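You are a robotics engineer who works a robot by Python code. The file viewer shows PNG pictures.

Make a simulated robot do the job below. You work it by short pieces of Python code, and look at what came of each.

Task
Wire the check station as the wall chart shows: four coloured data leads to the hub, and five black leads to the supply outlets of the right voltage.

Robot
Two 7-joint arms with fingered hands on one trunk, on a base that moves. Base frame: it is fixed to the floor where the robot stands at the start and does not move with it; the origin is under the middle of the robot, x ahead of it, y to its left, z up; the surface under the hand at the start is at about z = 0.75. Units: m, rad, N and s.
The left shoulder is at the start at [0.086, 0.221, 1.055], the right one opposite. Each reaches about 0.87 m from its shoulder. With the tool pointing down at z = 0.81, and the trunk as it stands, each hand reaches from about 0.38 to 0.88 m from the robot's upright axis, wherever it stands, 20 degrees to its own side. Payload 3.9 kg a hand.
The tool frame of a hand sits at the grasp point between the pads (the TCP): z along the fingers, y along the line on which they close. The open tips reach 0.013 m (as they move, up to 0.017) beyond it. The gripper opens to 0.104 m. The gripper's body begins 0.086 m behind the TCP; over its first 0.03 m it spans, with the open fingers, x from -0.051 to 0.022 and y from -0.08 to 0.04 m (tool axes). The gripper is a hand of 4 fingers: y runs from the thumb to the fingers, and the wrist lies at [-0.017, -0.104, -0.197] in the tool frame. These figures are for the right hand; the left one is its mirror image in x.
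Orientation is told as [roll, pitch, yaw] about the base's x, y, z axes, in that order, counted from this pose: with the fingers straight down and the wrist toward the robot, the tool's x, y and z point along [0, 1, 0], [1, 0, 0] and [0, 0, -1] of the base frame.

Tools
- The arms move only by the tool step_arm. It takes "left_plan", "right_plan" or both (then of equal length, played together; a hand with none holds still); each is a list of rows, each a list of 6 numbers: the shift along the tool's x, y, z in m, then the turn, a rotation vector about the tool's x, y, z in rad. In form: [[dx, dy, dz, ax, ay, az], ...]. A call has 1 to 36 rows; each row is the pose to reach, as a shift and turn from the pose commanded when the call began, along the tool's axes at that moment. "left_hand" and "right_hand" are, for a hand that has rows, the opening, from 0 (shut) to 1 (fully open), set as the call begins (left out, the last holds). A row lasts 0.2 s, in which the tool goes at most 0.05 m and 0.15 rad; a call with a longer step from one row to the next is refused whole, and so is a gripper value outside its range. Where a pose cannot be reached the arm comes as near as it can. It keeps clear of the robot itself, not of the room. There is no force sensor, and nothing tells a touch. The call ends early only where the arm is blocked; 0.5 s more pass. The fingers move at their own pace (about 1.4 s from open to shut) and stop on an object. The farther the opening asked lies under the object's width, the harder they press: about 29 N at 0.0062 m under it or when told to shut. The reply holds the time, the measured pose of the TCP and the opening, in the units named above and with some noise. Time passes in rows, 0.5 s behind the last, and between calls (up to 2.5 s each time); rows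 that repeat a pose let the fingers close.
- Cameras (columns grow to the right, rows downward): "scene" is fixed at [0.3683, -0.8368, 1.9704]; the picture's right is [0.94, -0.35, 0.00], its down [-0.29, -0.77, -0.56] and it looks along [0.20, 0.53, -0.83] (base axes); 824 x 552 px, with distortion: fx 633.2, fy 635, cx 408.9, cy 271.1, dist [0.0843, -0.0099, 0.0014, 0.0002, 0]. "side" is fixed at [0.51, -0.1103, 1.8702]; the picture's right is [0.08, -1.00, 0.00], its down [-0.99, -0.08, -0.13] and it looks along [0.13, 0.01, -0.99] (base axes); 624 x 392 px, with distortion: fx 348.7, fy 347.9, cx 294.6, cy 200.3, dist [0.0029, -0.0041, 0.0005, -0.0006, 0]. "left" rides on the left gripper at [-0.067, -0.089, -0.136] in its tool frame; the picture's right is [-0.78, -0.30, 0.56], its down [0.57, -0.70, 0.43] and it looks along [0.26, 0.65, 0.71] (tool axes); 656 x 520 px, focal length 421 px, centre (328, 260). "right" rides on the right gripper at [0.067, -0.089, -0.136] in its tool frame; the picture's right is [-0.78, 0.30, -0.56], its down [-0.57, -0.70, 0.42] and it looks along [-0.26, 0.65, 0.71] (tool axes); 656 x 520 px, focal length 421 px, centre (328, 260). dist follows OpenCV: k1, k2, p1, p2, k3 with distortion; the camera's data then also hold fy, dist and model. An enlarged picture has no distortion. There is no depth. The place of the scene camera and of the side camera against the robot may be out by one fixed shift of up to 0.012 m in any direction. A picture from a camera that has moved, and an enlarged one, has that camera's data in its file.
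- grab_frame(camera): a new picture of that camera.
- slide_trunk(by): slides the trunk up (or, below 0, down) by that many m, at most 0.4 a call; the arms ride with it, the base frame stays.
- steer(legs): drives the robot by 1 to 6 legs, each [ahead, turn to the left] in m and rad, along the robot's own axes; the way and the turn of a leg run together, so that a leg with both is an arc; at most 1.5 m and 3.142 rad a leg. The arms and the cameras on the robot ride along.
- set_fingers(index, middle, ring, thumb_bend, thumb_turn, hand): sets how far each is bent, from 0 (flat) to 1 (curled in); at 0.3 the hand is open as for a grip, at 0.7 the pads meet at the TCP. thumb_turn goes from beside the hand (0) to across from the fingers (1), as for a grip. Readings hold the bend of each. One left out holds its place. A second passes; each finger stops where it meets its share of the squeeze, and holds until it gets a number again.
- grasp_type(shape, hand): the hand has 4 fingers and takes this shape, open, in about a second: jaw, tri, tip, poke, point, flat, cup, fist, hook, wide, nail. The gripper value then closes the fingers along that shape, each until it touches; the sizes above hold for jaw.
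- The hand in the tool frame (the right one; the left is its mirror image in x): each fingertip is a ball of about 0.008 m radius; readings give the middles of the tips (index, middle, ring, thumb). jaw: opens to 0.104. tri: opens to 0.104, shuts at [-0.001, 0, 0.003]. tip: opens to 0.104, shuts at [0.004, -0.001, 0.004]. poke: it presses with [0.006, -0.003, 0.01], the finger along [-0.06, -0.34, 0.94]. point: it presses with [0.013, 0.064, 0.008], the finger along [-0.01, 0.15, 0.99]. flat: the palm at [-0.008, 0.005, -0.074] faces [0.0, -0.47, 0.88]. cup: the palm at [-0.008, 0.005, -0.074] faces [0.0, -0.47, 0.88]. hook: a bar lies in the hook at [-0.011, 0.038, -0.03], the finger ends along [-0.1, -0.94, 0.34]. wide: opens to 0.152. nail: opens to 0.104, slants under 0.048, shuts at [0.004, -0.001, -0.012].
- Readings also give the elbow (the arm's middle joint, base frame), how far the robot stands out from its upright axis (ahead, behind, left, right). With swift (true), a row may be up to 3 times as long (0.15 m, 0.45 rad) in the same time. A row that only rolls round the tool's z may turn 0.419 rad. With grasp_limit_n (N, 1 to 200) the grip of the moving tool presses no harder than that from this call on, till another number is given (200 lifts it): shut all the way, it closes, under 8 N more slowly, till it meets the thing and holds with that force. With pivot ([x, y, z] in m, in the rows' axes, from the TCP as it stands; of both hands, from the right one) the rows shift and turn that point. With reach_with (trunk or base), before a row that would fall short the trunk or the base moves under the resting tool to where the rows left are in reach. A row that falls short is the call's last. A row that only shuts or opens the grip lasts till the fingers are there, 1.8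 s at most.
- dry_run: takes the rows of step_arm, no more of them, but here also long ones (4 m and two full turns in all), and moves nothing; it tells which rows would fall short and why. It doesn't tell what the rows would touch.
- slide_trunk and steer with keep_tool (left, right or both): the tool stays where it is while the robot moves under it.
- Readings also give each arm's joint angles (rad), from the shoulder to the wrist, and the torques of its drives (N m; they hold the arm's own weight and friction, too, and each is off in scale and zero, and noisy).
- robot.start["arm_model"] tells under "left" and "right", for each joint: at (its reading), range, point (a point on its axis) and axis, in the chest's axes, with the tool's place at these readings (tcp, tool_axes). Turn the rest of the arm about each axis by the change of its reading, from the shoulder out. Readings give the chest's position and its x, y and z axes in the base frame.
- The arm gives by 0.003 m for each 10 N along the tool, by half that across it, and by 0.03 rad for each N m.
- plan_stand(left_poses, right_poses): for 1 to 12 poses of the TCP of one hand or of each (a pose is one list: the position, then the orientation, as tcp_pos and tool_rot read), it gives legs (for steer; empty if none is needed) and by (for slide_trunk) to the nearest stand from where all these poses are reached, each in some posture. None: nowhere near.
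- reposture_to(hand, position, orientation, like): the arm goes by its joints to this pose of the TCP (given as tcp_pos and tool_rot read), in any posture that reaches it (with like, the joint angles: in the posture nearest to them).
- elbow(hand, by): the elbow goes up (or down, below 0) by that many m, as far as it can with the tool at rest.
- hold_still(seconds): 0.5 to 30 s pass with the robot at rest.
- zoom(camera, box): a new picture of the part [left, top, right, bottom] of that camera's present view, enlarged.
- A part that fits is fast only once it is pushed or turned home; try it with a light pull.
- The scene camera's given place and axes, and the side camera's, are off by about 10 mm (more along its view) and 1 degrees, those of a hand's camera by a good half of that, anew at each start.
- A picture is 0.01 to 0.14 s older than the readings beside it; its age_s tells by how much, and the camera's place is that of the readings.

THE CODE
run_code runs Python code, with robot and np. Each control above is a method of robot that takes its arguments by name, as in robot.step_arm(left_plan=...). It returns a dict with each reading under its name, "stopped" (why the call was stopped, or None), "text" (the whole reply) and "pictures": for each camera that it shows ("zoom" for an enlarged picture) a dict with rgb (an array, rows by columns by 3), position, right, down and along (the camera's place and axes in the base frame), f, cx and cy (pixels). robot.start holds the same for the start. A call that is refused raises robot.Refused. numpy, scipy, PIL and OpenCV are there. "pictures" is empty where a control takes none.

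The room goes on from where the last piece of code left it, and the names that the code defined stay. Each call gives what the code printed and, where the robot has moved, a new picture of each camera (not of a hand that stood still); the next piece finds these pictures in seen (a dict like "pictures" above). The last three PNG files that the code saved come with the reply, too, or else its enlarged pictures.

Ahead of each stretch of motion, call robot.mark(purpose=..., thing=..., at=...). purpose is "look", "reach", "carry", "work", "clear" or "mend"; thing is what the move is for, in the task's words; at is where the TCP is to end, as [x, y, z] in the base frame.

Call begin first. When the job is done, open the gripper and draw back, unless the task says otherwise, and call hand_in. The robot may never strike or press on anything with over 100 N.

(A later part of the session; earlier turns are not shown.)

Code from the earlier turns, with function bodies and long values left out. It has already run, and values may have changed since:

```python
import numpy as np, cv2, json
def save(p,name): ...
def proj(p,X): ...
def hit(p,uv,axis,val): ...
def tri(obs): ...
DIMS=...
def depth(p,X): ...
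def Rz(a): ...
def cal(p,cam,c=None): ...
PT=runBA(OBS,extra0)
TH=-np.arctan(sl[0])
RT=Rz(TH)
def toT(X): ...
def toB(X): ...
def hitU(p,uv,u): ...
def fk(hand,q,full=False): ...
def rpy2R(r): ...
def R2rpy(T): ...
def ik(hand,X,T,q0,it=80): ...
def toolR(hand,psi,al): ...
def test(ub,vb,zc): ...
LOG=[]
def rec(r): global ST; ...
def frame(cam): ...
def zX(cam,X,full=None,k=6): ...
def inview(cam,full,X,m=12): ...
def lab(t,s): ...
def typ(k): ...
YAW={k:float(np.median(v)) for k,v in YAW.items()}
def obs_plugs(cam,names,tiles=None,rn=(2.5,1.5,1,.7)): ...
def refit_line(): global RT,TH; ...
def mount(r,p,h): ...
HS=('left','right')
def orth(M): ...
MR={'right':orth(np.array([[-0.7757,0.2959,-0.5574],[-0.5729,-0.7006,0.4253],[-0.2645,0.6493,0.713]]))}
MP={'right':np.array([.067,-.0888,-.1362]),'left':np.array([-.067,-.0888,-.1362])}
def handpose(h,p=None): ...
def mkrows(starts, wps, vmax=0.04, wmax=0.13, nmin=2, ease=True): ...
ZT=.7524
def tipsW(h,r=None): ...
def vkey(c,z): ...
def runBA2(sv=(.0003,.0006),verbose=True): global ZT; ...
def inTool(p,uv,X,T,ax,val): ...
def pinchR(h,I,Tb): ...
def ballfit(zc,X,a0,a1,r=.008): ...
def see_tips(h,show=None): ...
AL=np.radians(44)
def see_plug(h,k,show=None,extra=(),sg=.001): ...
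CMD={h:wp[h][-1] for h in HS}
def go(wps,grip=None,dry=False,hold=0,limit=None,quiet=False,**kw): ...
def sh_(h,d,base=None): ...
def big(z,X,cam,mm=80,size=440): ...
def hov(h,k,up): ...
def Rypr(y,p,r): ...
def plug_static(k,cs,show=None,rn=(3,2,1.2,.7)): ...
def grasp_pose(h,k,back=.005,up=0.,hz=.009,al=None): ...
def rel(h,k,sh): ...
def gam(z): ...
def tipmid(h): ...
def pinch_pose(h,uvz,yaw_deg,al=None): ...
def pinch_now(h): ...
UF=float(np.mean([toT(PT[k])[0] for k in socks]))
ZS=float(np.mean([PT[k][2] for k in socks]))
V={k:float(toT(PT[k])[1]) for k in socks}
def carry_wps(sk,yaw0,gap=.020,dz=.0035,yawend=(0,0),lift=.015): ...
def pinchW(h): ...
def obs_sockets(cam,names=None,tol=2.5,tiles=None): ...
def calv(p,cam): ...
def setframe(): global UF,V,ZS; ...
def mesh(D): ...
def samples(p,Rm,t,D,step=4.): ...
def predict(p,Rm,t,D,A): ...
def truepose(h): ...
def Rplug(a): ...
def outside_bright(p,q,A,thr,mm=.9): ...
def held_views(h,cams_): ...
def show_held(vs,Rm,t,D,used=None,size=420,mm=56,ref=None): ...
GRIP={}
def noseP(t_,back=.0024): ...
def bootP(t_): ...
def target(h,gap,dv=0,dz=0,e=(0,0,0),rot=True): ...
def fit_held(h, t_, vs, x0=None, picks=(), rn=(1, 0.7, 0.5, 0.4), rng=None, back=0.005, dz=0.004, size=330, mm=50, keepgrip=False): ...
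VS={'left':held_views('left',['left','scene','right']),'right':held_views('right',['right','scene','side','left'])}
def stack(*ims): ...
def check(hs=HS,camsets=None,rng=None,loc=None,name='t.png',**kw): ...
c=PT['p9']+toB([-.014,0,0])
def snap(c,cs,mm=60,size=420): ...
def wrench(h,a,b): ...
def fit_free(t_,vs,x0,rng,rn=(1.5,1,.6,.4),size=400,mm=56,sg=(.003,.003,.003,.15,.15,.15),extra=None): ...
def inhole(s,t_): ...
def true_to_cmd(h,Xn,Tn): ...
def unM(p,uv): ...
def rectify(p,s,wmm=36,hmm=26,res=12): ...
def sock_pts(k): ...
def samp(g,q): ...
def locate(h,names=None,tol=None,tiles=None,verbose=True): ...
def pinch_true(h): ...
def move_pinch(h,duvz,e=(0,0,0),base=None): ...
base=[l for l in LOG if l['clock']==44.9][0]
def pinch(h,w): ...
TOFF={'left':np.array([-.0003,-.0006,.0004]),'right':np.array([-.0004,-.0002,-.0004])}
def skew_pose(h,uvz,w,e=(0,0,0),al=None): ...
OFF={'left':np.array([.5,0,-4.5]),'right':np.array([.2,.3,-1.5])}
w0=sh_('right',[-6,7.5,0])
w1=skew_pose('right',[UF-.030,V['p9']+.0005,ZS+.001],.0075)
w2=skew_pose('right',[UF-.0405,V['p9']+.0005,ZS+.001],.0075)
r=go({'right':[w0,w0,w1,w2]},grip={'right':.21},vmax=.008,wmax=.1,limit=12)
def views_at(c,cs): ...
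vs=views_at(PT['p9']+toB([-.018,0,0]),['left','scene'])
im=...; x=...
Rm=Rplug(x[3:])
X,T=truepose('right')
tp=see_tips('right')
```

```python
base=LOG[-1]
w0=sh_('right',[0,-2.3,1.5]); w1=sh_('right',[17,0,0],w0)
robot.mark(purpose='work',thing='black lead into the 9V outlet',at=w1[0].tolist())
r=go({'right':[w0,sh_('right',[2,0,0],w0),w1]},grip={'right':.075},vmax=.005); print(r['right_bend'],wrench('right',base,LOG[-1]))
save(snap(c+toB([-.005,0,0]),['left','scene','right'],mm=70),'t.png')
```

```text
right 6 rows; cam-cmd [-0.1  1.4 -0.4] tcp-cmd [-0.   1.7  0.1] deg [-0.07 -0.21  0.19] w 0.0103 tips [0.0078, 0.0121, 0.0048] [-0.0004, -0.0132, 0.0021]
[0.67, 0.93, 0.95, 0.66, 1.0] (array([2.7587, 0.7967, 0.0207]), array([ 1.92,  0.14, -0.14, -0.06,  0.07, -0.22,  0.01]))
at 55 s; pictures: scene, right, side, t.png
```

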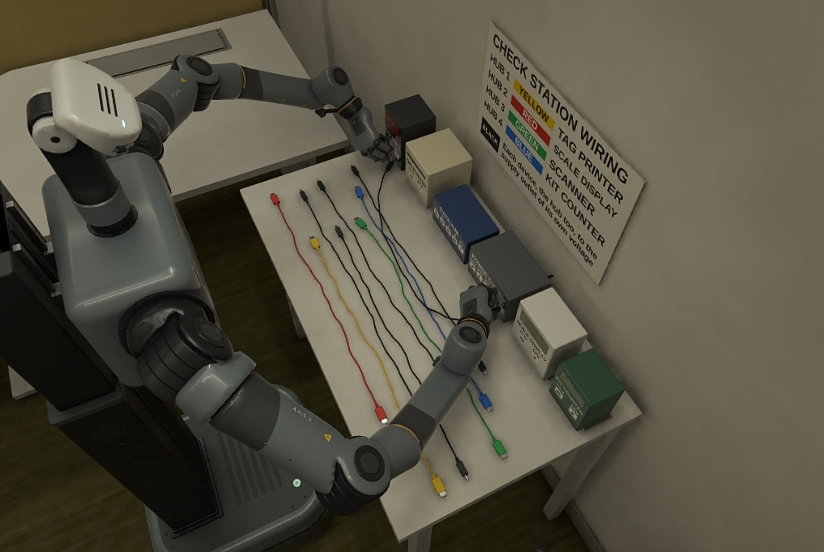

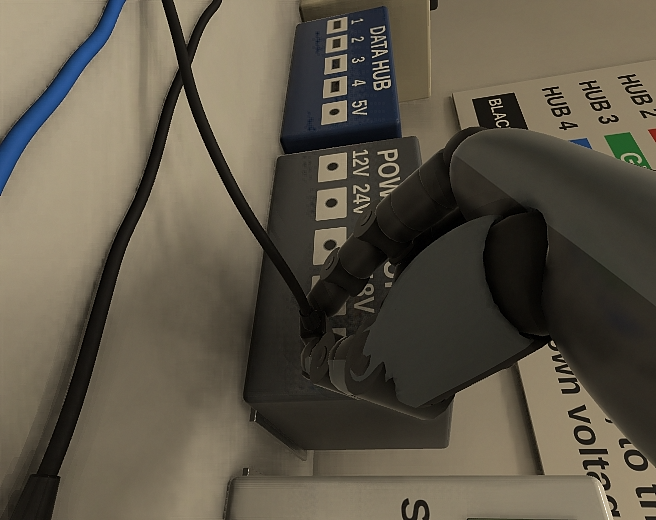

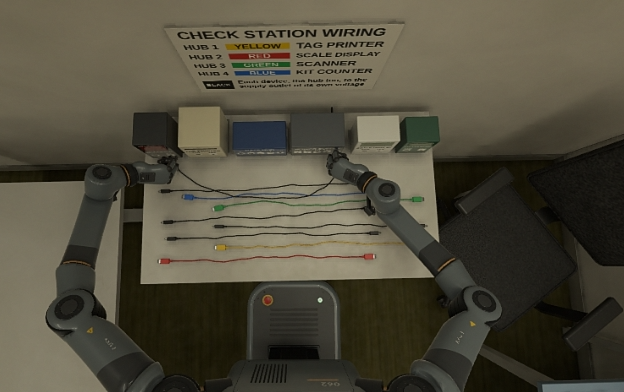

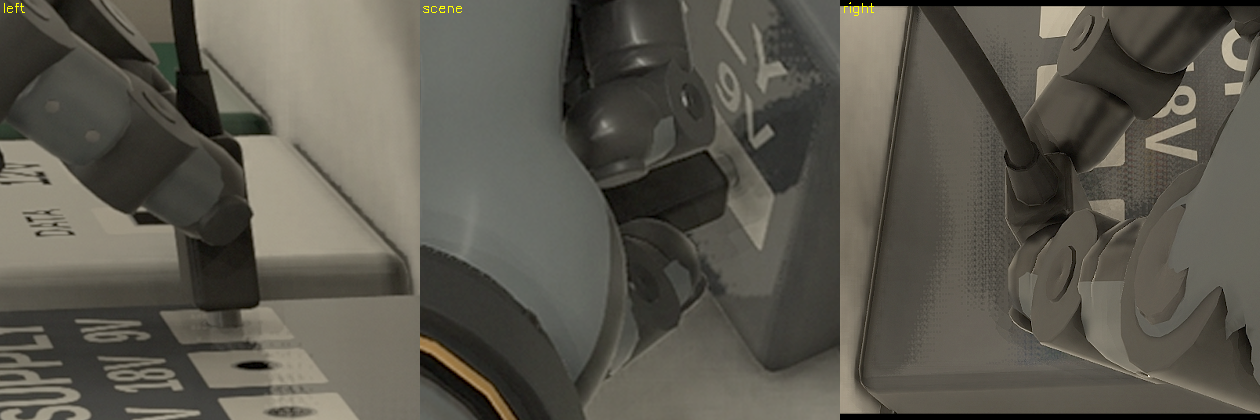

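```python
base=LOG[-1]
r=go({'right':[sh_('right',[0,-1,0])]},grip={'right':0},nmin=1,hold=1,limit=26); print(r['right_bend'],wrench('right',base,LOG[-1]))
save(snap(c+toB([-.005,0,0]),['left','scene','right'],mm=70),'t.png')
```

```text
right 1 rows; cam-cmd [-1.1  0.6 -1.9] tcp-cmd [ 0.4  1.5 -1.1] deg [-0.15 -0.26  0.03] w 0.0075 tips [0.008, 0.0096, 0.0043] [-0.003, -0.0102, 0.0007]
[0.7, 0.98, 1.0, 0.67, 1.0] (array([-1.9306, -0.347 ,  2.3675]), array([ 0.36, -0.01,  0.81,  0.66, -0.02,  0.24, -0.01]))
at 56 s; pictures: scene, right, side, t.png
```

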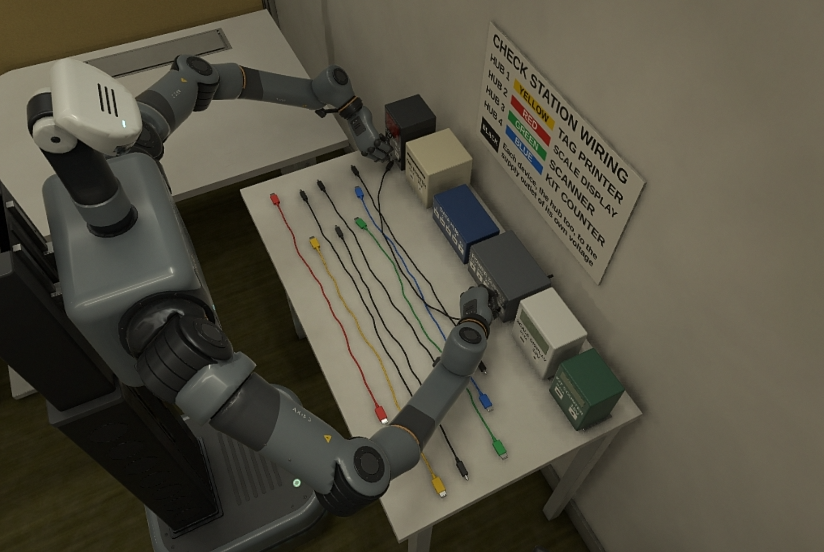

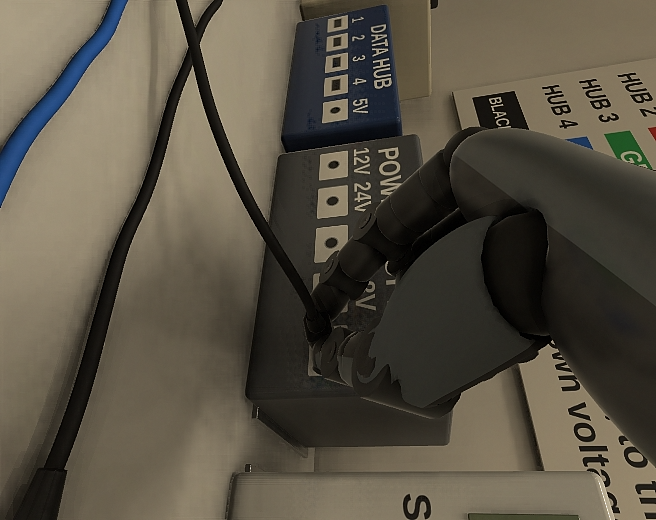

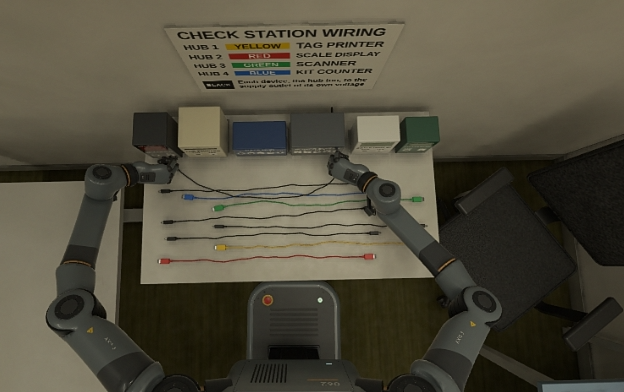

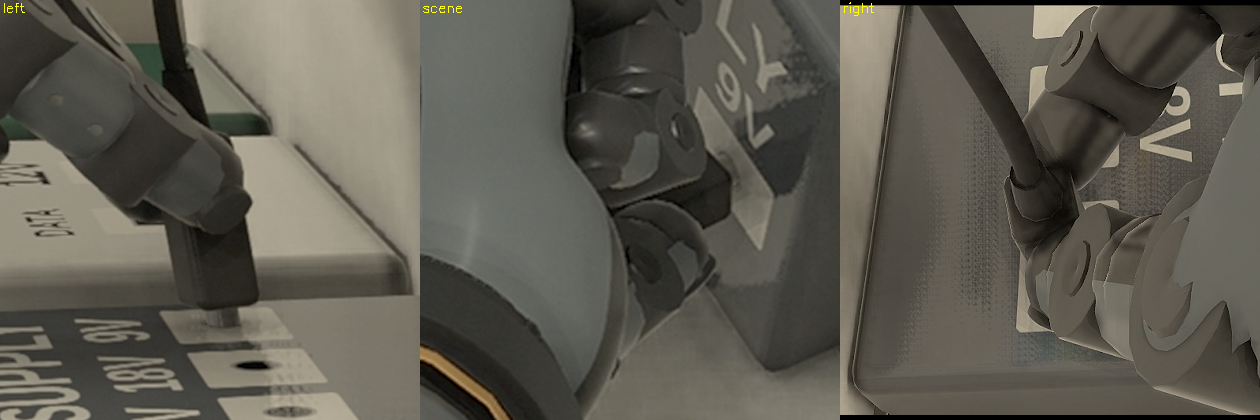

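```python
base=[l for l in LOG if l['clock']>52][0]
w0=sh_('right',[2,0,-2.5]); w1=sh_('right',[10,0,0],w0)
r=go({'right':[w0,w1]},vmax=.004); print(r['right_bend'],wrench('right',base,LOG[-1]))
save(snap(c+toB([-.005,0,0]),['left','scene','right'],mm=70),'t.png')
```

```text
right 4 rows; cam-cmd [-7.7  1.7 -0.9] tcp-cmd [-8.4  1.5  0.7] deg [-0.04 -0.1   0.33] w 0.0074 tips [0.008, 0.0088, 0.0032] [-0.0016, -0.0102, 0.0023]
[0.7, 1.0, 1.0, 0.67, 1.0] (array([19.1526,  3.0618, -2.6488]), array([ 6.82,  0.32,  3.4 , -2.38,  0.42, -1.97, -0.38]))
at 57 s; pictures: scene, right, side, t.png
```

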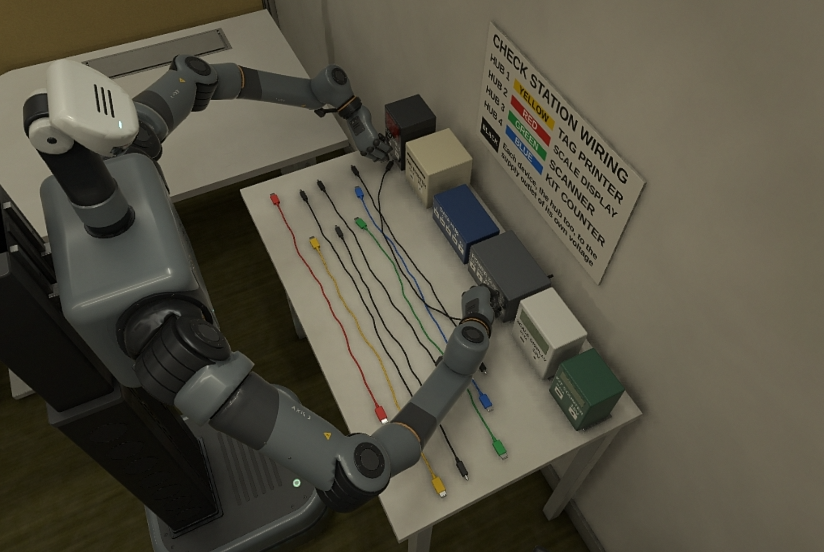

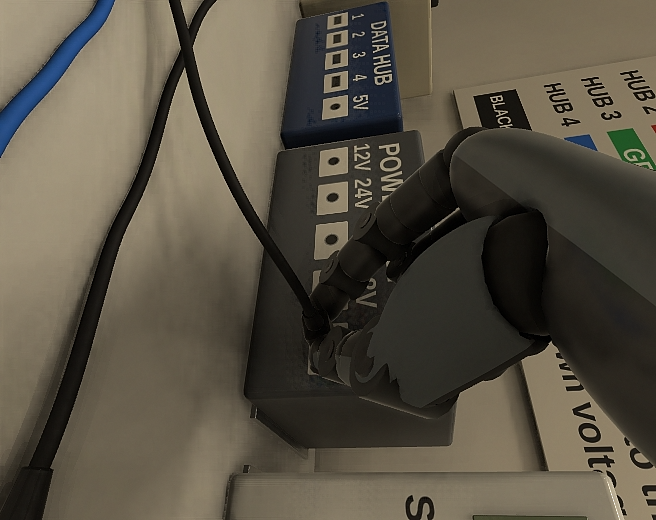

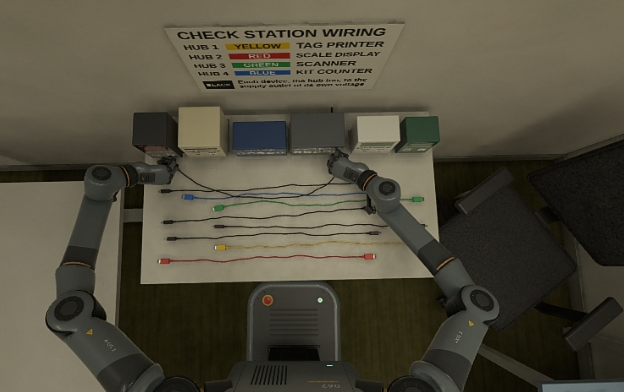

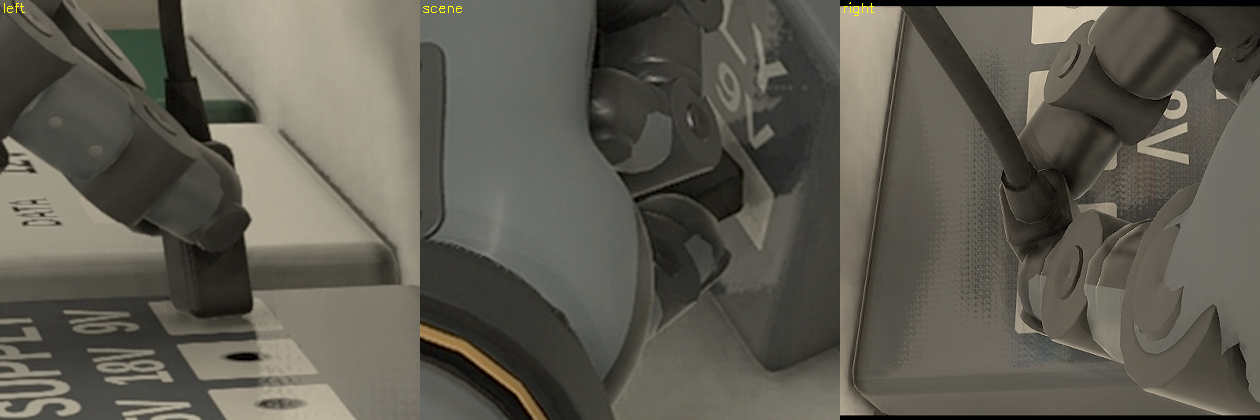

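```python
robot.mark(purpose='work',thing='black lead in the 9V outlet',at=sh_('right',[-11,0,0])[0].tolist())
r=go({'right':[sh_('right',[-11.5,.5,0])]},vmax=.006); print(r['right_bend'],wrench('right',base,LOG[-1]))
locate('left')
def gapfit(s,t_,cs,rng,x0=None,size=330):
    vs=views_at(PT[s]+toB([-.015,0,0]),cs)
    x,im=fit_free(t_,vs,np.hstack([PT[s]+toB([-.0142,0,0]),0,0,0]) if x0 is None else x0,rng,extra=inhole(s,t_),size=size,mm=50,sg=(.002,.002,.002,.1,.1,.3))
    print(s,'gap mm %.2f'%(-(toT(x[:3]+Rplug(x[3:])@[.0137,0,0])-toT(PT[s]))[0]*1000),'angles',np.round(np.degrees(x[3:]),1)); return x,im
x,im=gapfit('p9','B',['left'],{'left':(4,14,0)}); save(im,'t.png')
```

```text
right 3 rows; cam-cmd [0.6 1.2 0.4] tcp-cmd [ 2.   0.7 -0.1] deg [-0.05 -0.38  0.1 ] w 0.0074 tips [0.008, 0.0088, 0.0032] [-0.0016, -0.0102, 0.0023]
[0.7, 1.0, 1.0, 0.67, 1.0] (array([-4.6869, -0.8277,  1.4073]), array([-0.6 ,  0.31, -1.29,  0.67, -0.01,  0.5 ,  0.09]))
left located scD:74/0.05 scP:45/0.07 p12:74/0.06 p24:74/0.06 p5:68/0.05 p18:48/0.06 shift [-0.53  1.39  0.22] mrad [ 0.7 -0.2  0.8]
p9 gap mm 0.45 angles [ 4.  -0.  -5.2]
at 58 s; pictures: scene, side, t.png
```

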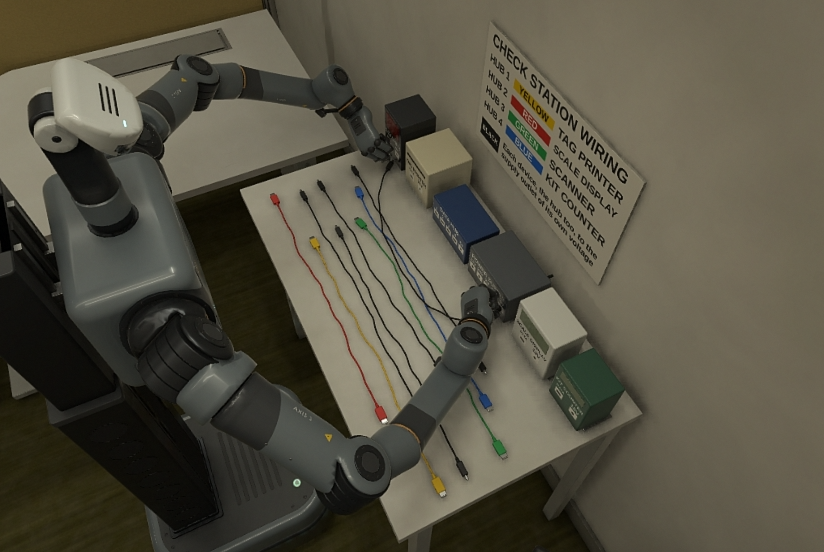

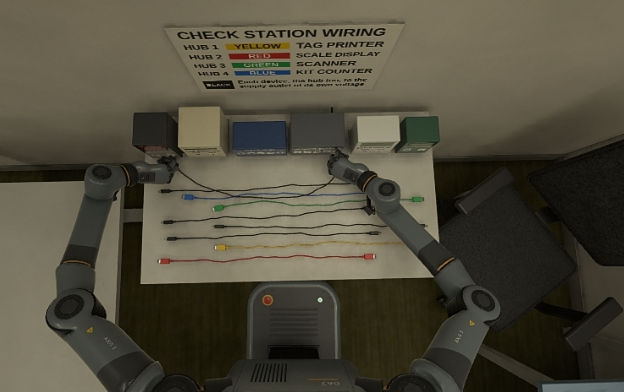

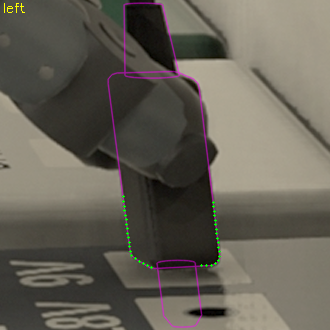

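```python
print(ST['right_fingertips'])
cc=PT['p9']+toB([-.02,0,.04]); z=zX('left',cc,k=6); p=calv(z,'left'); im=gam(z)
for dv,col in ((0,(255,0,0)),(.025,(0,255,0))):
    for du in (0,-.005):
        q=proj(p,[PT['p9']+toB([du,dv,-.01]),PT['p9']+toB([du,dv,.11])]); cv2.line(im,tuple(q[0].astype(int).tolist()),tuple(q[1].astype(int).tolist()),col,1)
fl=calv(frame('left'),'left'); PT['k1L']=hit(fl,(424,345),2,ZT+.0056); print(toT(PT['k1L']))
vs=views_at(PT['k1L'],['left','scene'])
x,im2=fit_free('B',vs,np.hstack([PT['k1L'],np.radians(15),0,0]),{'left':(-30,14,40),'scene':(-30,14,40)},rn=(3,2,1.2,.7,.4),size=330,sg=(.004,.004,.0005,.3,.02,.05))
print(toT(x[:3]),np.degrees(x[3:])); save(stack(im,im2),'t.png')
```

```text
[[0.008, 0.0088, 0.0032], [-0.0113, -0.0019, -0.0569], [-0.0288, -0.0038, -0.0635], [-0.0016, -0.0102, 0.0023]]
[0.7799 0.228  0.7566]
[0.7816 0.2253 0.757 ] [15.8881  4.4058 34.7083]
at 58 s; pictures: t.png
```

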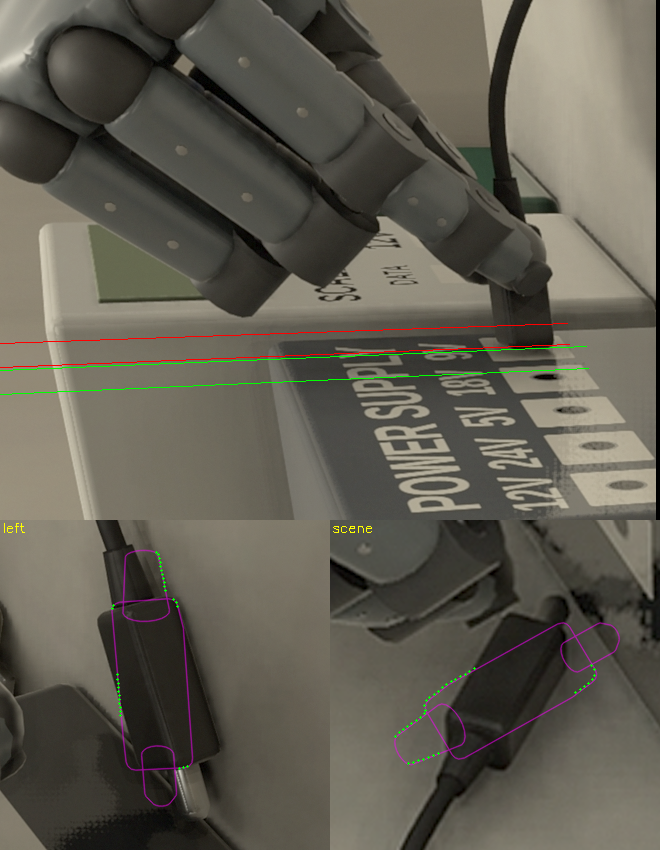

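```python
B,eb=tri([(vs[0],unM(vs[0],(124,32))),(vs[1],unM(vs[1],(122,262)))]); N,en=tri([(vs[0],unM(vs[0],(196,288))),(vs[1],unM(vs[1],(226,86)))]); a=toT(N-B); print(toT(B),toT(N),eb,en,np.linalg.norm(a))
x0=np.hstack([B+(N-B)*23.7/44.5,np.arctan2(a[1],a[0]),0,0]); x0[2]=ZT+.0056
x,im2=fit_free('B',vs,x0,{'left':(-30,14,40),'scene':(-30,14,40)},rn=(2,1.2,.7,.4),size=330,sg=(.004,.004,.0005,.3,.02,.05))
print(toT(x[:3]),np.degrees(x[3:])); save(im2,'t.png')
PT['k1L']=x[:3].copy(); YAW['k1L']=TH+x[3]
```

```text
[0.7638 0.2111 0.7557] [0.7972 0.2405 0.7564] [0.0003 0.0003] [0.0002 0.0002] 0.044451448423954716
[0.7809 0.2261 0.7567] [42.1467 -0.6638  9.0075]
at 58 s; pictures: t.png
```

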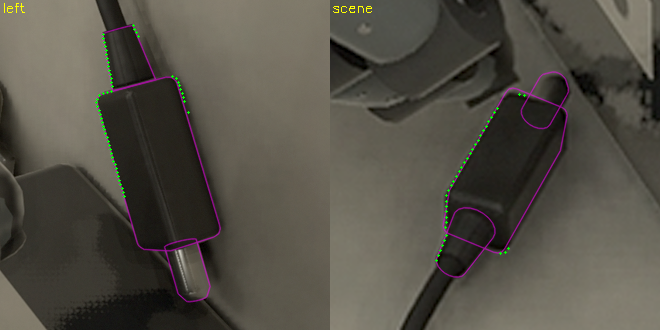

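```python
LOADED={'left':(np.array([-.0073,.0051,.0048]),np.array([.0012,-.0077,.0030])),'right':(np.array([.008,.0039,.0042]),np.array([-.0018,-.0056,.002]))}
def pinch(h,w):
    I,Tb=LOADED[h]; k=np.clip((w-.0114)/.0052,0,1)
    return I+[0,w/2,0]+TOFF[h],Tb+[(-1 if h=='left' else 1)*.0006*k,-w/2,.0005*k]+TOFF[h]
def cam_at(h,X,T):
    p=dict(position=X+T@MP[h],f=421.2,cx=328.,cy=260.); p['right'],p['down'],p['along']=MR[h]@T.T; return cal(p,h)
def pick_pose(h,k,back=.006,up=0,hz=.0080,al=40,yaw=None):
    n=np.array([np.cos(YAW[k]),np.sin(YAW[k]),0]); c=toT(PT[k]-n*back); c[2]=ZT+hz+up
    return skew_pose(h,c,DIMS[typ(k)]['W'],(np.degrees(YAW[k]-TH) if yaw is None else yaw,0,0),np.radians(al))
OFF={'left':np.array([.5,.7,-4.5]),'right':np.array([.2,1.,-1.2])}
l2=pick_pose('left','k1L',back=.008,up=.013,al=46,yaw=27); l1=sh_('left',[-12,0,14],pick_pose('left','k1L',back=.008,up=.013,al=46,yaw=14))
r0=sh_('right',[1.5,0,0]); r1=sh_('right',[-10,0,22])
T=toolR('right',TH+np.radians(14),AL); r2=(toB([.735,-.315,.83]),T)
print(proj(cam_at('right',*r2),[PT['scP'],PT['scP']+toB([-.05,0,0]),PT['p9']]))
print('left cam height',(l2[0]+l2[1]@MP['left'])[2]-.013-ZT,toT(l2[0]+l2[1]@MP['left']))
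for nm,P in dict(ringPIP=[.04,.022,-.037],midPIP=[.015,.024,-.031],idxPIP=[-.01,.04,-.036]).items(): print(nm,toT(l2[0]+l2[1]@np.array(P)))
wp={'left':[sh_('left',[-3,0,0]),sh_('left',[-8,0,0]),l1,l2],'right':[r0,r0,r1,r2]}
go(wp,dry=True,vmax=.02);
```

```text
[[422.5898 132.4979]
 [423.0511  98.4198]
 [282.9188 400.3084]]
left cam height 0.042984398553504555 [0.6003 0.2106 0.807 ]
ringPIP [0.7803 0.2171 0.8406]
midPIP [0.7743 0.2022 0.8205]
idxPIP [0.7691 0.1738 0.8119]
17 rows; every row is in reach
at 58 s; pictures: scene, side
```

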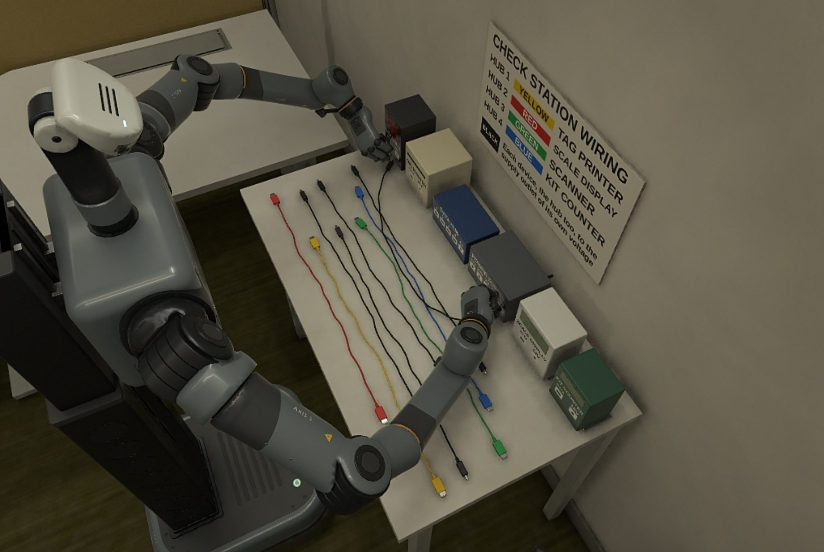

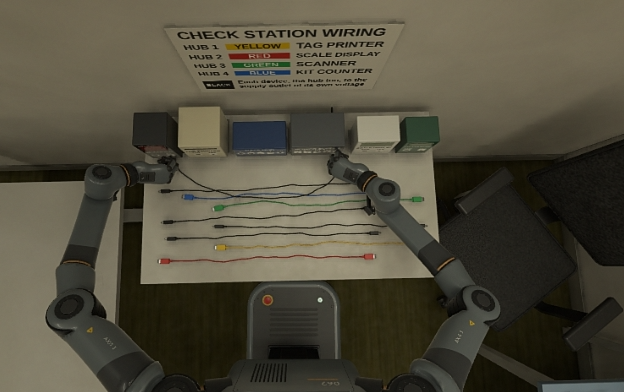

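```python
KW=dict(back=.007,al=45,yaw=31)
l2=pick_pose('left','k1L',up=.013,**KW); l1=sh_('left',[-12,0,14],pick_pose('left','k1L',back=.008,up=.013,al=46,yaw=14))
r2=(toB([.735,-.315,.83]),toolR('right',TH+np.radians(10),AL))
wp={'left':[sh_('left',[-3,0,0]),sh_('left',[-8,0,0]),l1,l2],'right':[r0,r0,r1,r2]}
robot.mark(purpose='mend',thing='dropped plug of the black lead for the scanner',at=l2[0].tolist())
r=go(wp,grip={'left':.21,'right':.21},vmax=.025)
locate('left')
def tips_rel(h,k):
    X,T=truepose(h); tp=see_tips(h); W=np.array(tp)@T.T+X; L_=(W-PT[k])@Rz(YAW[k])*1000; L_[:,2]=(W[:,2]-ZT)*1000
    print(h,'tips (fwd,left,height)',np.round(L_,1).tolist(),'mid',np.round(L_.mean(0),1),'true-cmd',np.round(toT(X-CMD[h][0])*1000,1)); return L_
tips_rel('left','k1L');
```

```text
left 16 rows; cam-cmd [-0.4  0.2 -4.8] tcp-cmd [ 0.7 -1.  -5.1] deg [-0.08  0.06  0.19] w 0.0236 tips [-0.0079, 0.0184, 0.0042] [0.0, -0.0195, 0.0025]
right 16 rows; cam-cmd [-0.7  2.1 -0.7] tcp-cmd [-0.1  1.4 -0.9] deg [-0.03 -0.53  0.02] w 0.022 tips [0.0086, 0.0183, 0.0043] [0.0, -0.0203, 0.0036]
left located scD:30/0.04 scP:45/0.12 prD:24/0.03 prP:20/0.13 shift [ 0.52 -0.1   0.79] mrad [ 0.  -0.7  0. ]
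left tips seen [-0.008   0.0182  0.0044] [-0.0012 -0.0193  0.003 ] read [-0.0079  0.0184  0.0042] [ 0.     -0.0195  0.0025]
left tips (fwd,left,height) [[-10.9, -20.4, 24.2], [-7.1, 17.2, 19.1]] mid [-9.  -1.6 21.6] true-cmd [ 0.2  0.1 -3.8]
at 64 s; pictures: scene, right, left, side, 977_zoom.png, 978_zoom.png, 982_zoom.png
```

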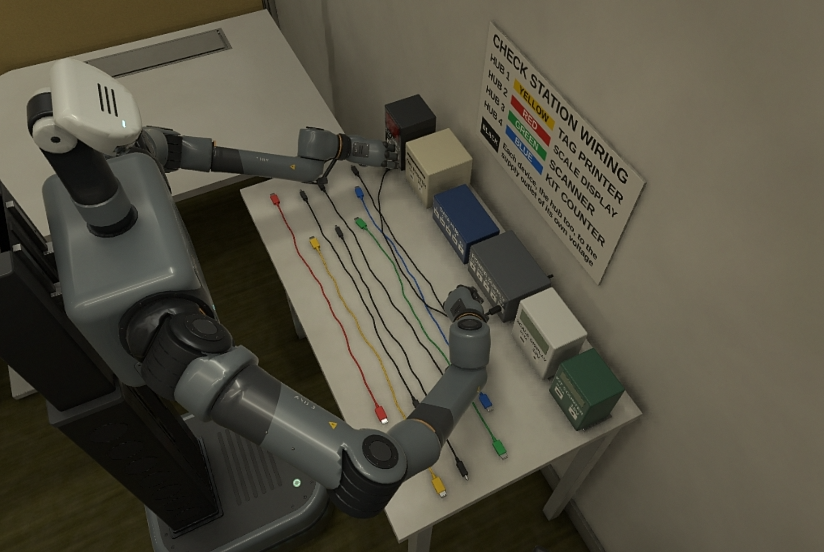

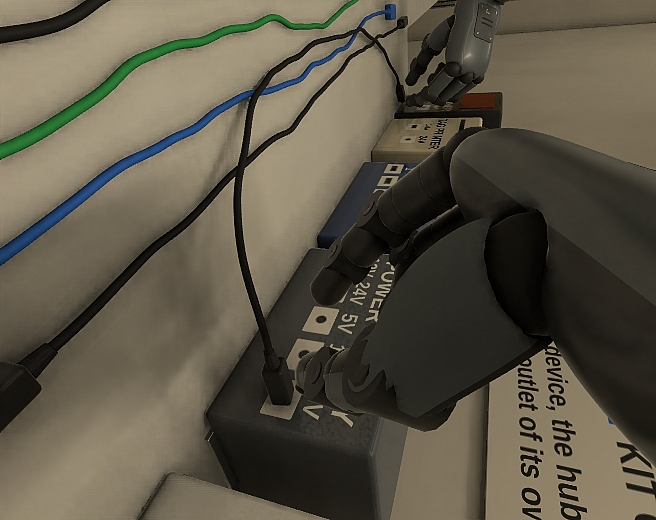

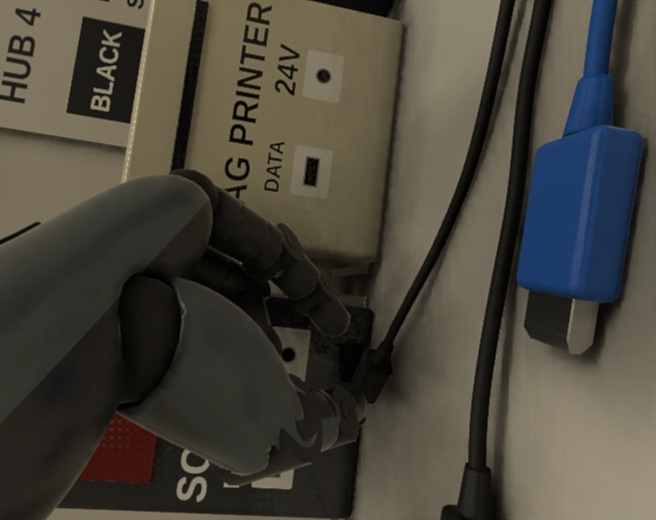

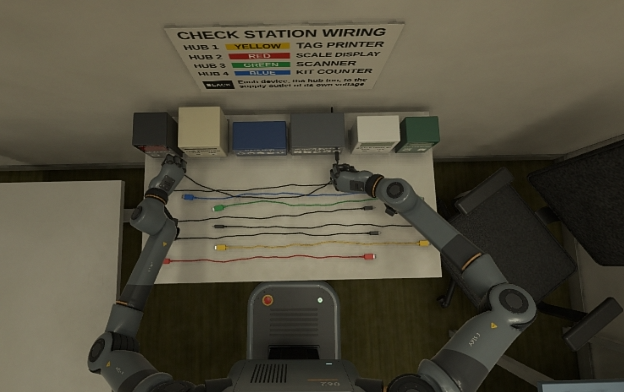

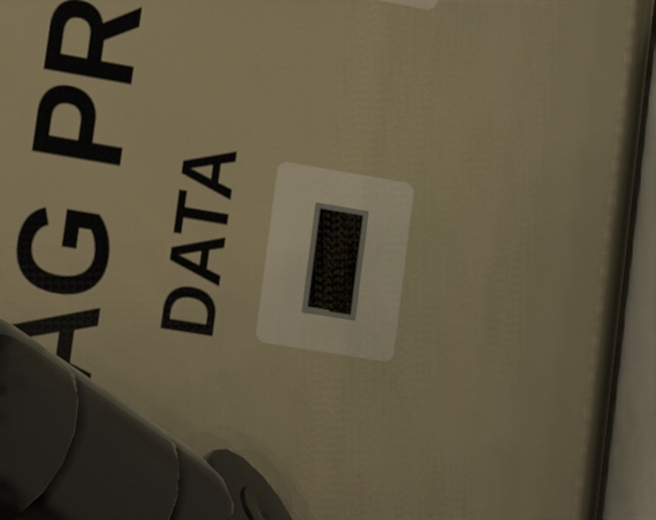

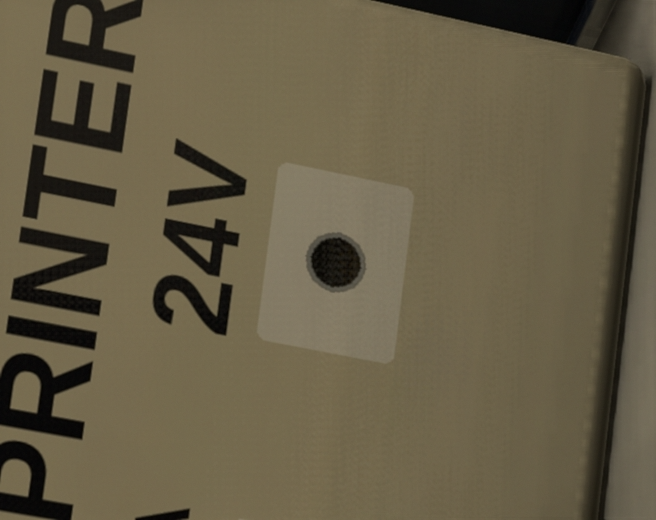

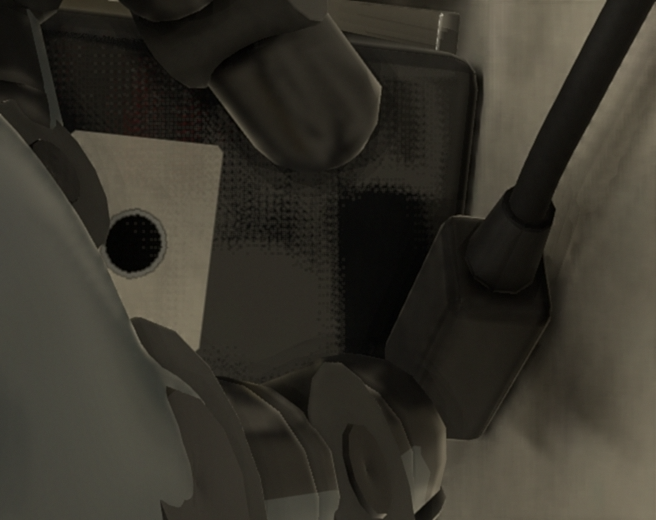

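```python
def sh_plug(h,k,d,base=None): X,T=base or CMD[h]; return (X+Rz(YAW[k])@np.array(d)/1000.,T)
robot.mark(purpose='mend',thing='dropped plug of the black lead for the scanner',at=sh_plug('left','k1L',[1.5,1.3,-14])[0].tolist())
b0=LOG[-1]
r=go({'left':[sh_plug('left','k1L',[1.5,1.3,-6]),sh_plug('left','k1L',[1.5,1.3,-14.2])]},vmax=.008)
locate('left'); tips_rel('left','k1L'); print(wrench('left',b0,LOG[-1]))
r=go({'left':[CMD['left']]},grip={'left':0},nmin=1,limit=22)
print(wrench('left',b0,LOG[-1]))
save(snap(PT['k1L'],['left','scene','right']),'t.png')
```

```text
left 2 rows; cam-cmd [ 0.2 -2.1 -1. ] tcp-cmd [ 1.3 -1.  -2.2] deg [ 0.03 -0.31  0.12] w 0.023 tips [-0.0079, 0.0184, 0.0042] [0.0021, -0.0173, 0.002]
left located scD:11/0.02 scP:15/0.06 prD:24/0.03 prP:20/0.12 shift [ 0.24  1.48 -0.41] mrad [-0.7 -0.1  0.2]
left tips seen [-0.008   0.0182  0.0044] [ 0.0015 -0.0183  0.0028] read [-0.0079  0.0184  0.0042] [ 0.0021 -0.0173  0.002 ]
left tips (fwd,left,height) [[-9.6, -19.7, 12.5], [-3.9, 17.5, 9.4]] mid [-6.8 -1.1 11. ] true-cmd [ 0.4 -0.5 -1.4]
(array([ 5.9593, -0.4149, -8.4151]), array([-1.99, -2.07, -1.98, -1.91,  0.41, -0.64,  0.1 ]))
left 1 rows; cam-cmd [-0.4  0.2 -2.7] tcp-cmd [-0.2 -1.  -3.1] deg [-0.12 -0.2   0.27] w 0.008 tips [-0.0088, 0.0088, 0.0033] [0.0047, -0.009, 0.0012]
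(array([ 1.5012, -0.4995, -2.8255]), array([-0.96, -1.19, -0.64, -0.39,  0.1 , -0.22, -0.07]))
at 66 s; pictures: scene, left, side, t.png
```

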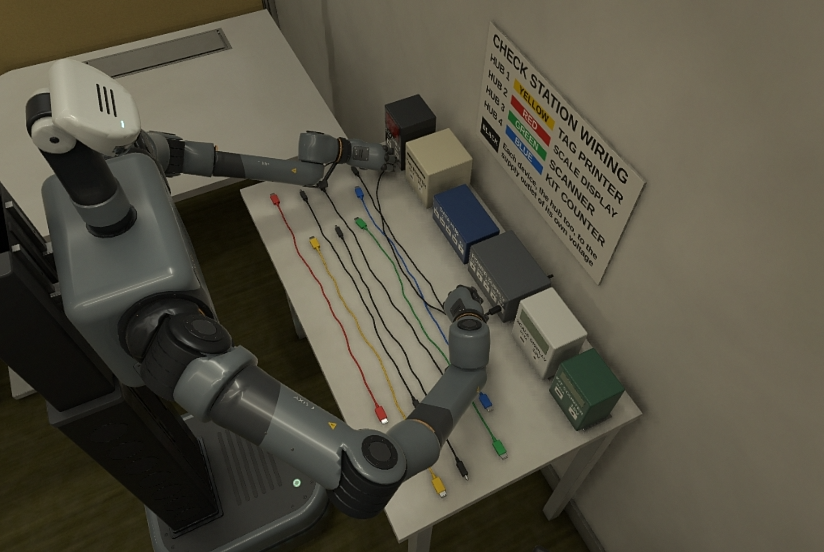

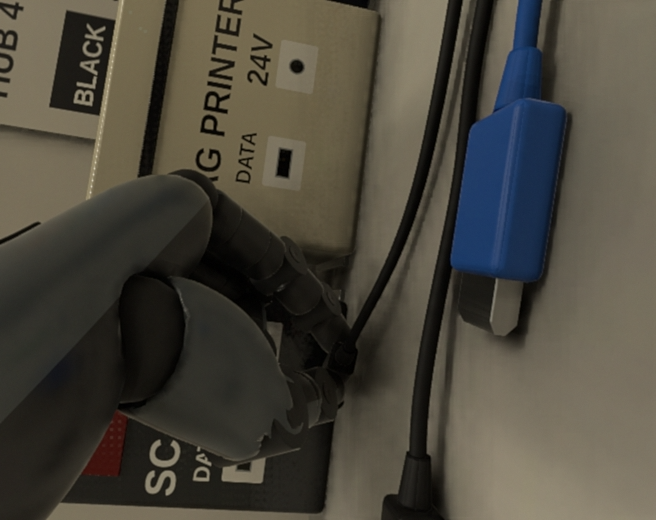

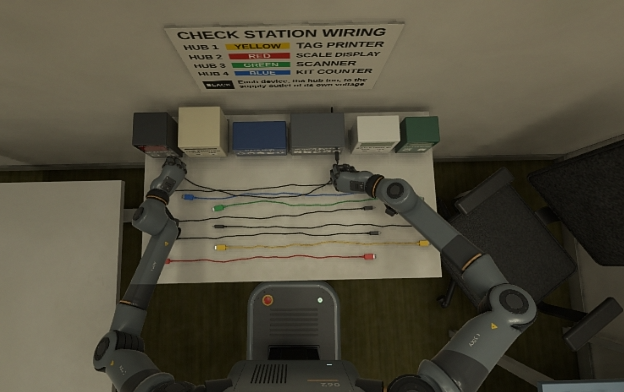

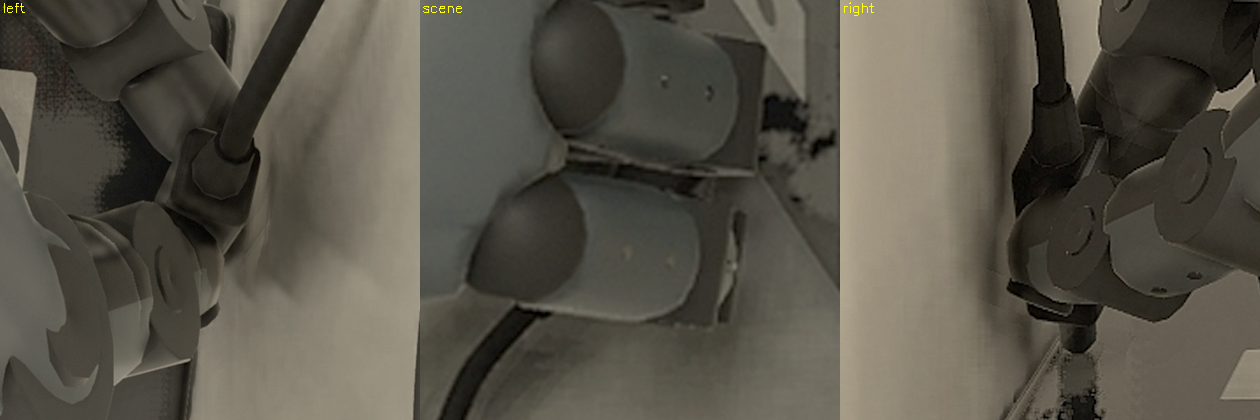

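```python
for h in HS: locate(h)
GRIP.pop('left',None); sk=dict(left='scP',right='p9')
VS['left']=held_views('left',['left','right'])
x,im=fit_held('left','B',VS['left'],rn=(),size=420,mm=56,back=.006,dz=.002); save(im,'t.png')
```

```text
left located scD:32/0.03 scP:15/0.07 prD:24/0.04 prP:20/0.12 shift [ 0.31 -0.24 -0.51] mrad [-0.1  0.2 -0.2]
right located scP:72/0.05 prD:23/0.03 prP:20/0.07 h1:80/0.08 h2:73/0.05 h3:8/0.08 p5:76/0.05 p18:43/0.06 p9:31/0.05 shift [-0.94  1.93 -0.78] mrad [ 1.  -0.8 -0.6]
left nose-socket mm [  1.56   9.   -31.73] yaw,pitch(down+),roll [19.7  0.  13.4] pinch in plug [-6.  0.  2.] axis [-0.  0.]
at 66 s; pictures: t.png
```

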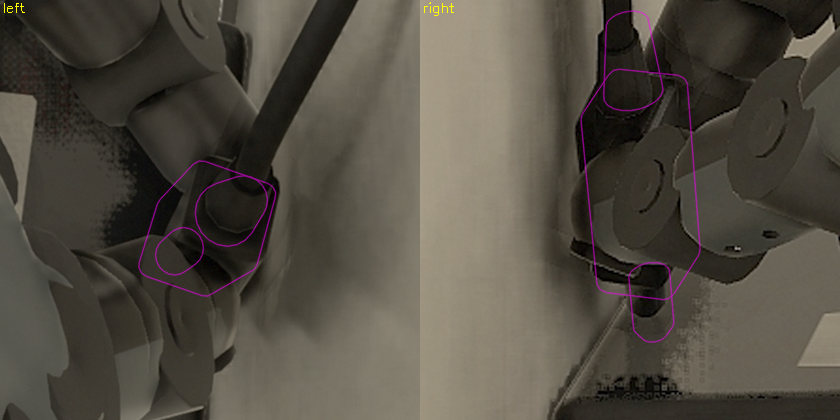

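```python
x,im=fit_held('left','B',VS['left'],picks=[(0,(251,172),bootP('B')),(1,(199,36),bootP('B')),(1,(229,303),noseP('B'))],rn=(.8,.5,.4),size=420,mm=56,back=.006,dz=.002,rng={'right':(-30,-8,50)}); save(im,'t0.png')
w1=target('left',22,dz=-15,dv=2,e=(np.degrees(x[3])*.5,0,np.degrees(x[5])*.8)); w2=target('left',12,e=(0,0,np.degrees(x[5])*.4))
w0=sh_('left',[-6,-1,5]); off=toB([0,0,.002])
robot.mark(purpose='carry',thing='black lead for the scanner (9V)',at=w2[0].tolist())
r=go({'left':[w0,w1,(w2[0]+off,w2[1])]},vmax=.015,wmax=.1)
CS={'left':['left','scene','side','right'],'right':['right','scene','side','left']}
o=check(['left'],back=.006,dz=.002,rn=()); 
```

```text
left nose-socket mm [  0.06  11.95 -32.74] yaw,pitch(down+),roll [27.3  0.4 10.8] pinch in plug [-5.8  0.6  2.7] axis [7.3 2.7]
left 7 rows; cam-cmd [ 1.5  0.4 -5.2] tcp-cmd [ 1.1 -0.8 -6.8] deg [-0.09 -0.19  0.22] w 0.0087 tips [-0.0084, 0.0104, 0.0025] [0.0016, -0.0116, 0.0021]
left located scD:64/0.04 scP:11/0.08 prD:24/0.02 prP:20/0.10 h1:80/0.05 h2:80/0.05 h3:80/0.06 h4:80/0.07 hP:76/0.08 shift [-0.89  0.67 -0.33] mrad [0.3 0.4 1. ]
right located scD:67/0.04 scP:74/0.04 prD:23/0.08 prP:20/0.08 h1:80/0.05 h2:73/0.03 h3:12/0.08 p5:76/0.07 p18:43/0.05 p9:31/0.08 shift [-0.08  1.14 -0.06] mrad [ 0.7 -1.  -1. ]
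left nose-socket mm [-10.43   0.16   0.07] yaw,pitch(down+),roll [-0.  -0.1  4.4] pinch in plug [-6.8  0.3  1.6] axis [ 1.8 -9.5]
at 68 s; pictures: scene, left, side, t0.png, t.png
```

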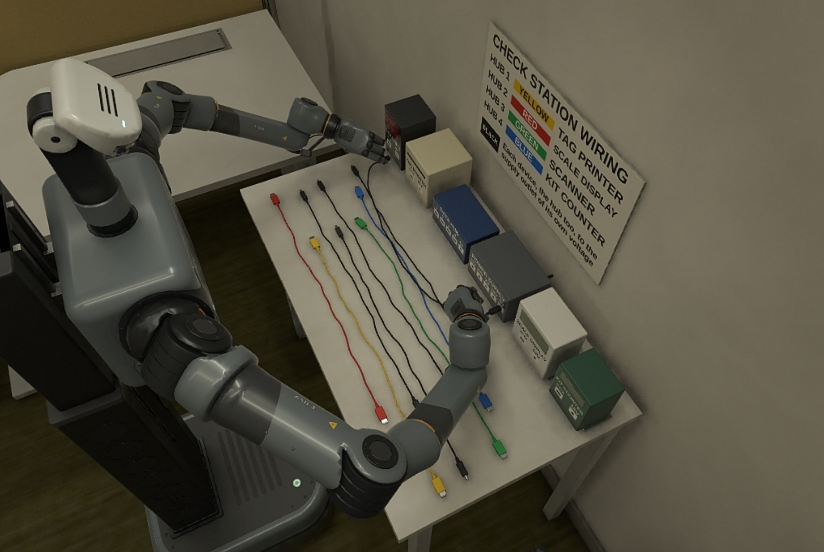

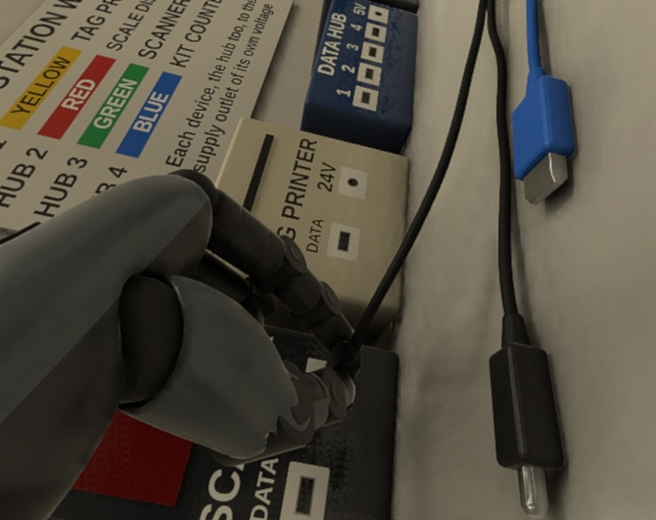

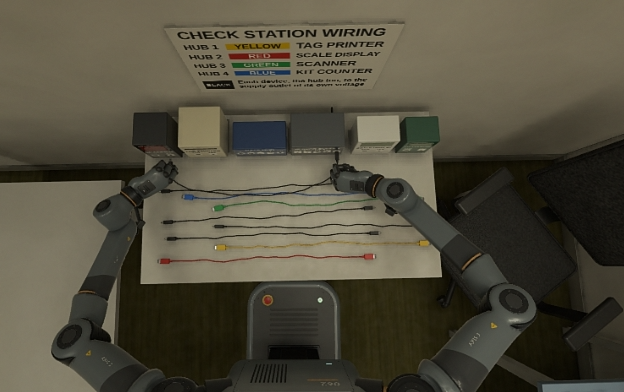

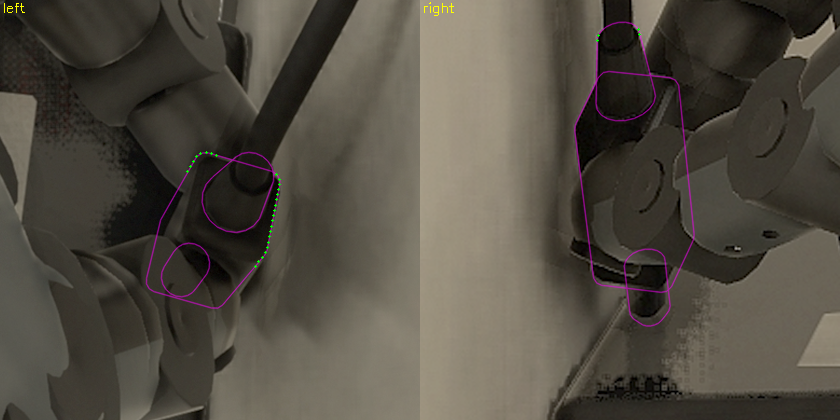

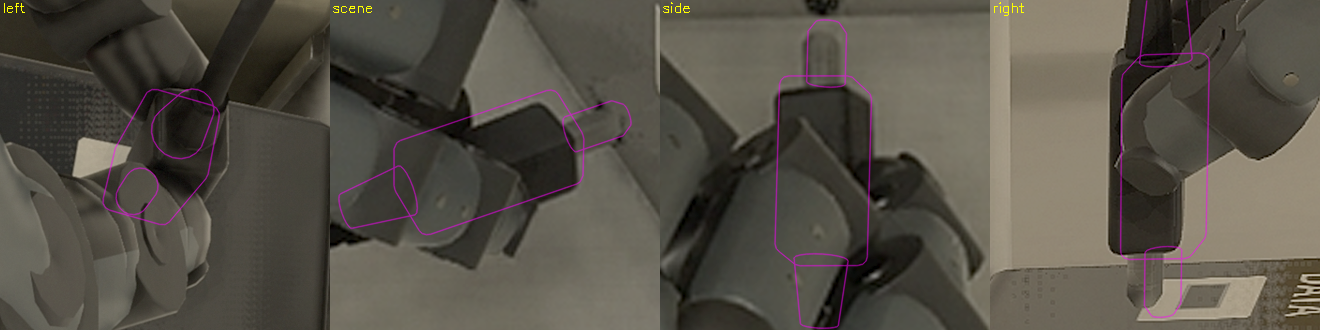

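```python
RGL={'left':(-30,-9,10),'scene':(5,30,40),'side':(8,30,40),'right':(5,30,0)}
x,im=fit_held('left','B',VS['left'],picks=[(1,(277,123),noseP('B')),(2,(162,45),noseP('B')),(3,(155,291),noseP('B')),(0,(213,103),bootP('B'))],back=.006,dz=.002,rng=RGL,rn=(1.5,1,.6,.4)); save(im,'t.png')
```

```text
left nose-socket mm [-11.39   2.21  -3.19] yaw,pitch(down+),roll [ 3.4  2.6 -5.4] pinch in plug [-6.1 -0.5  3.5] axis [5.4 0.5]
at 68 s; pictures: t.png
```

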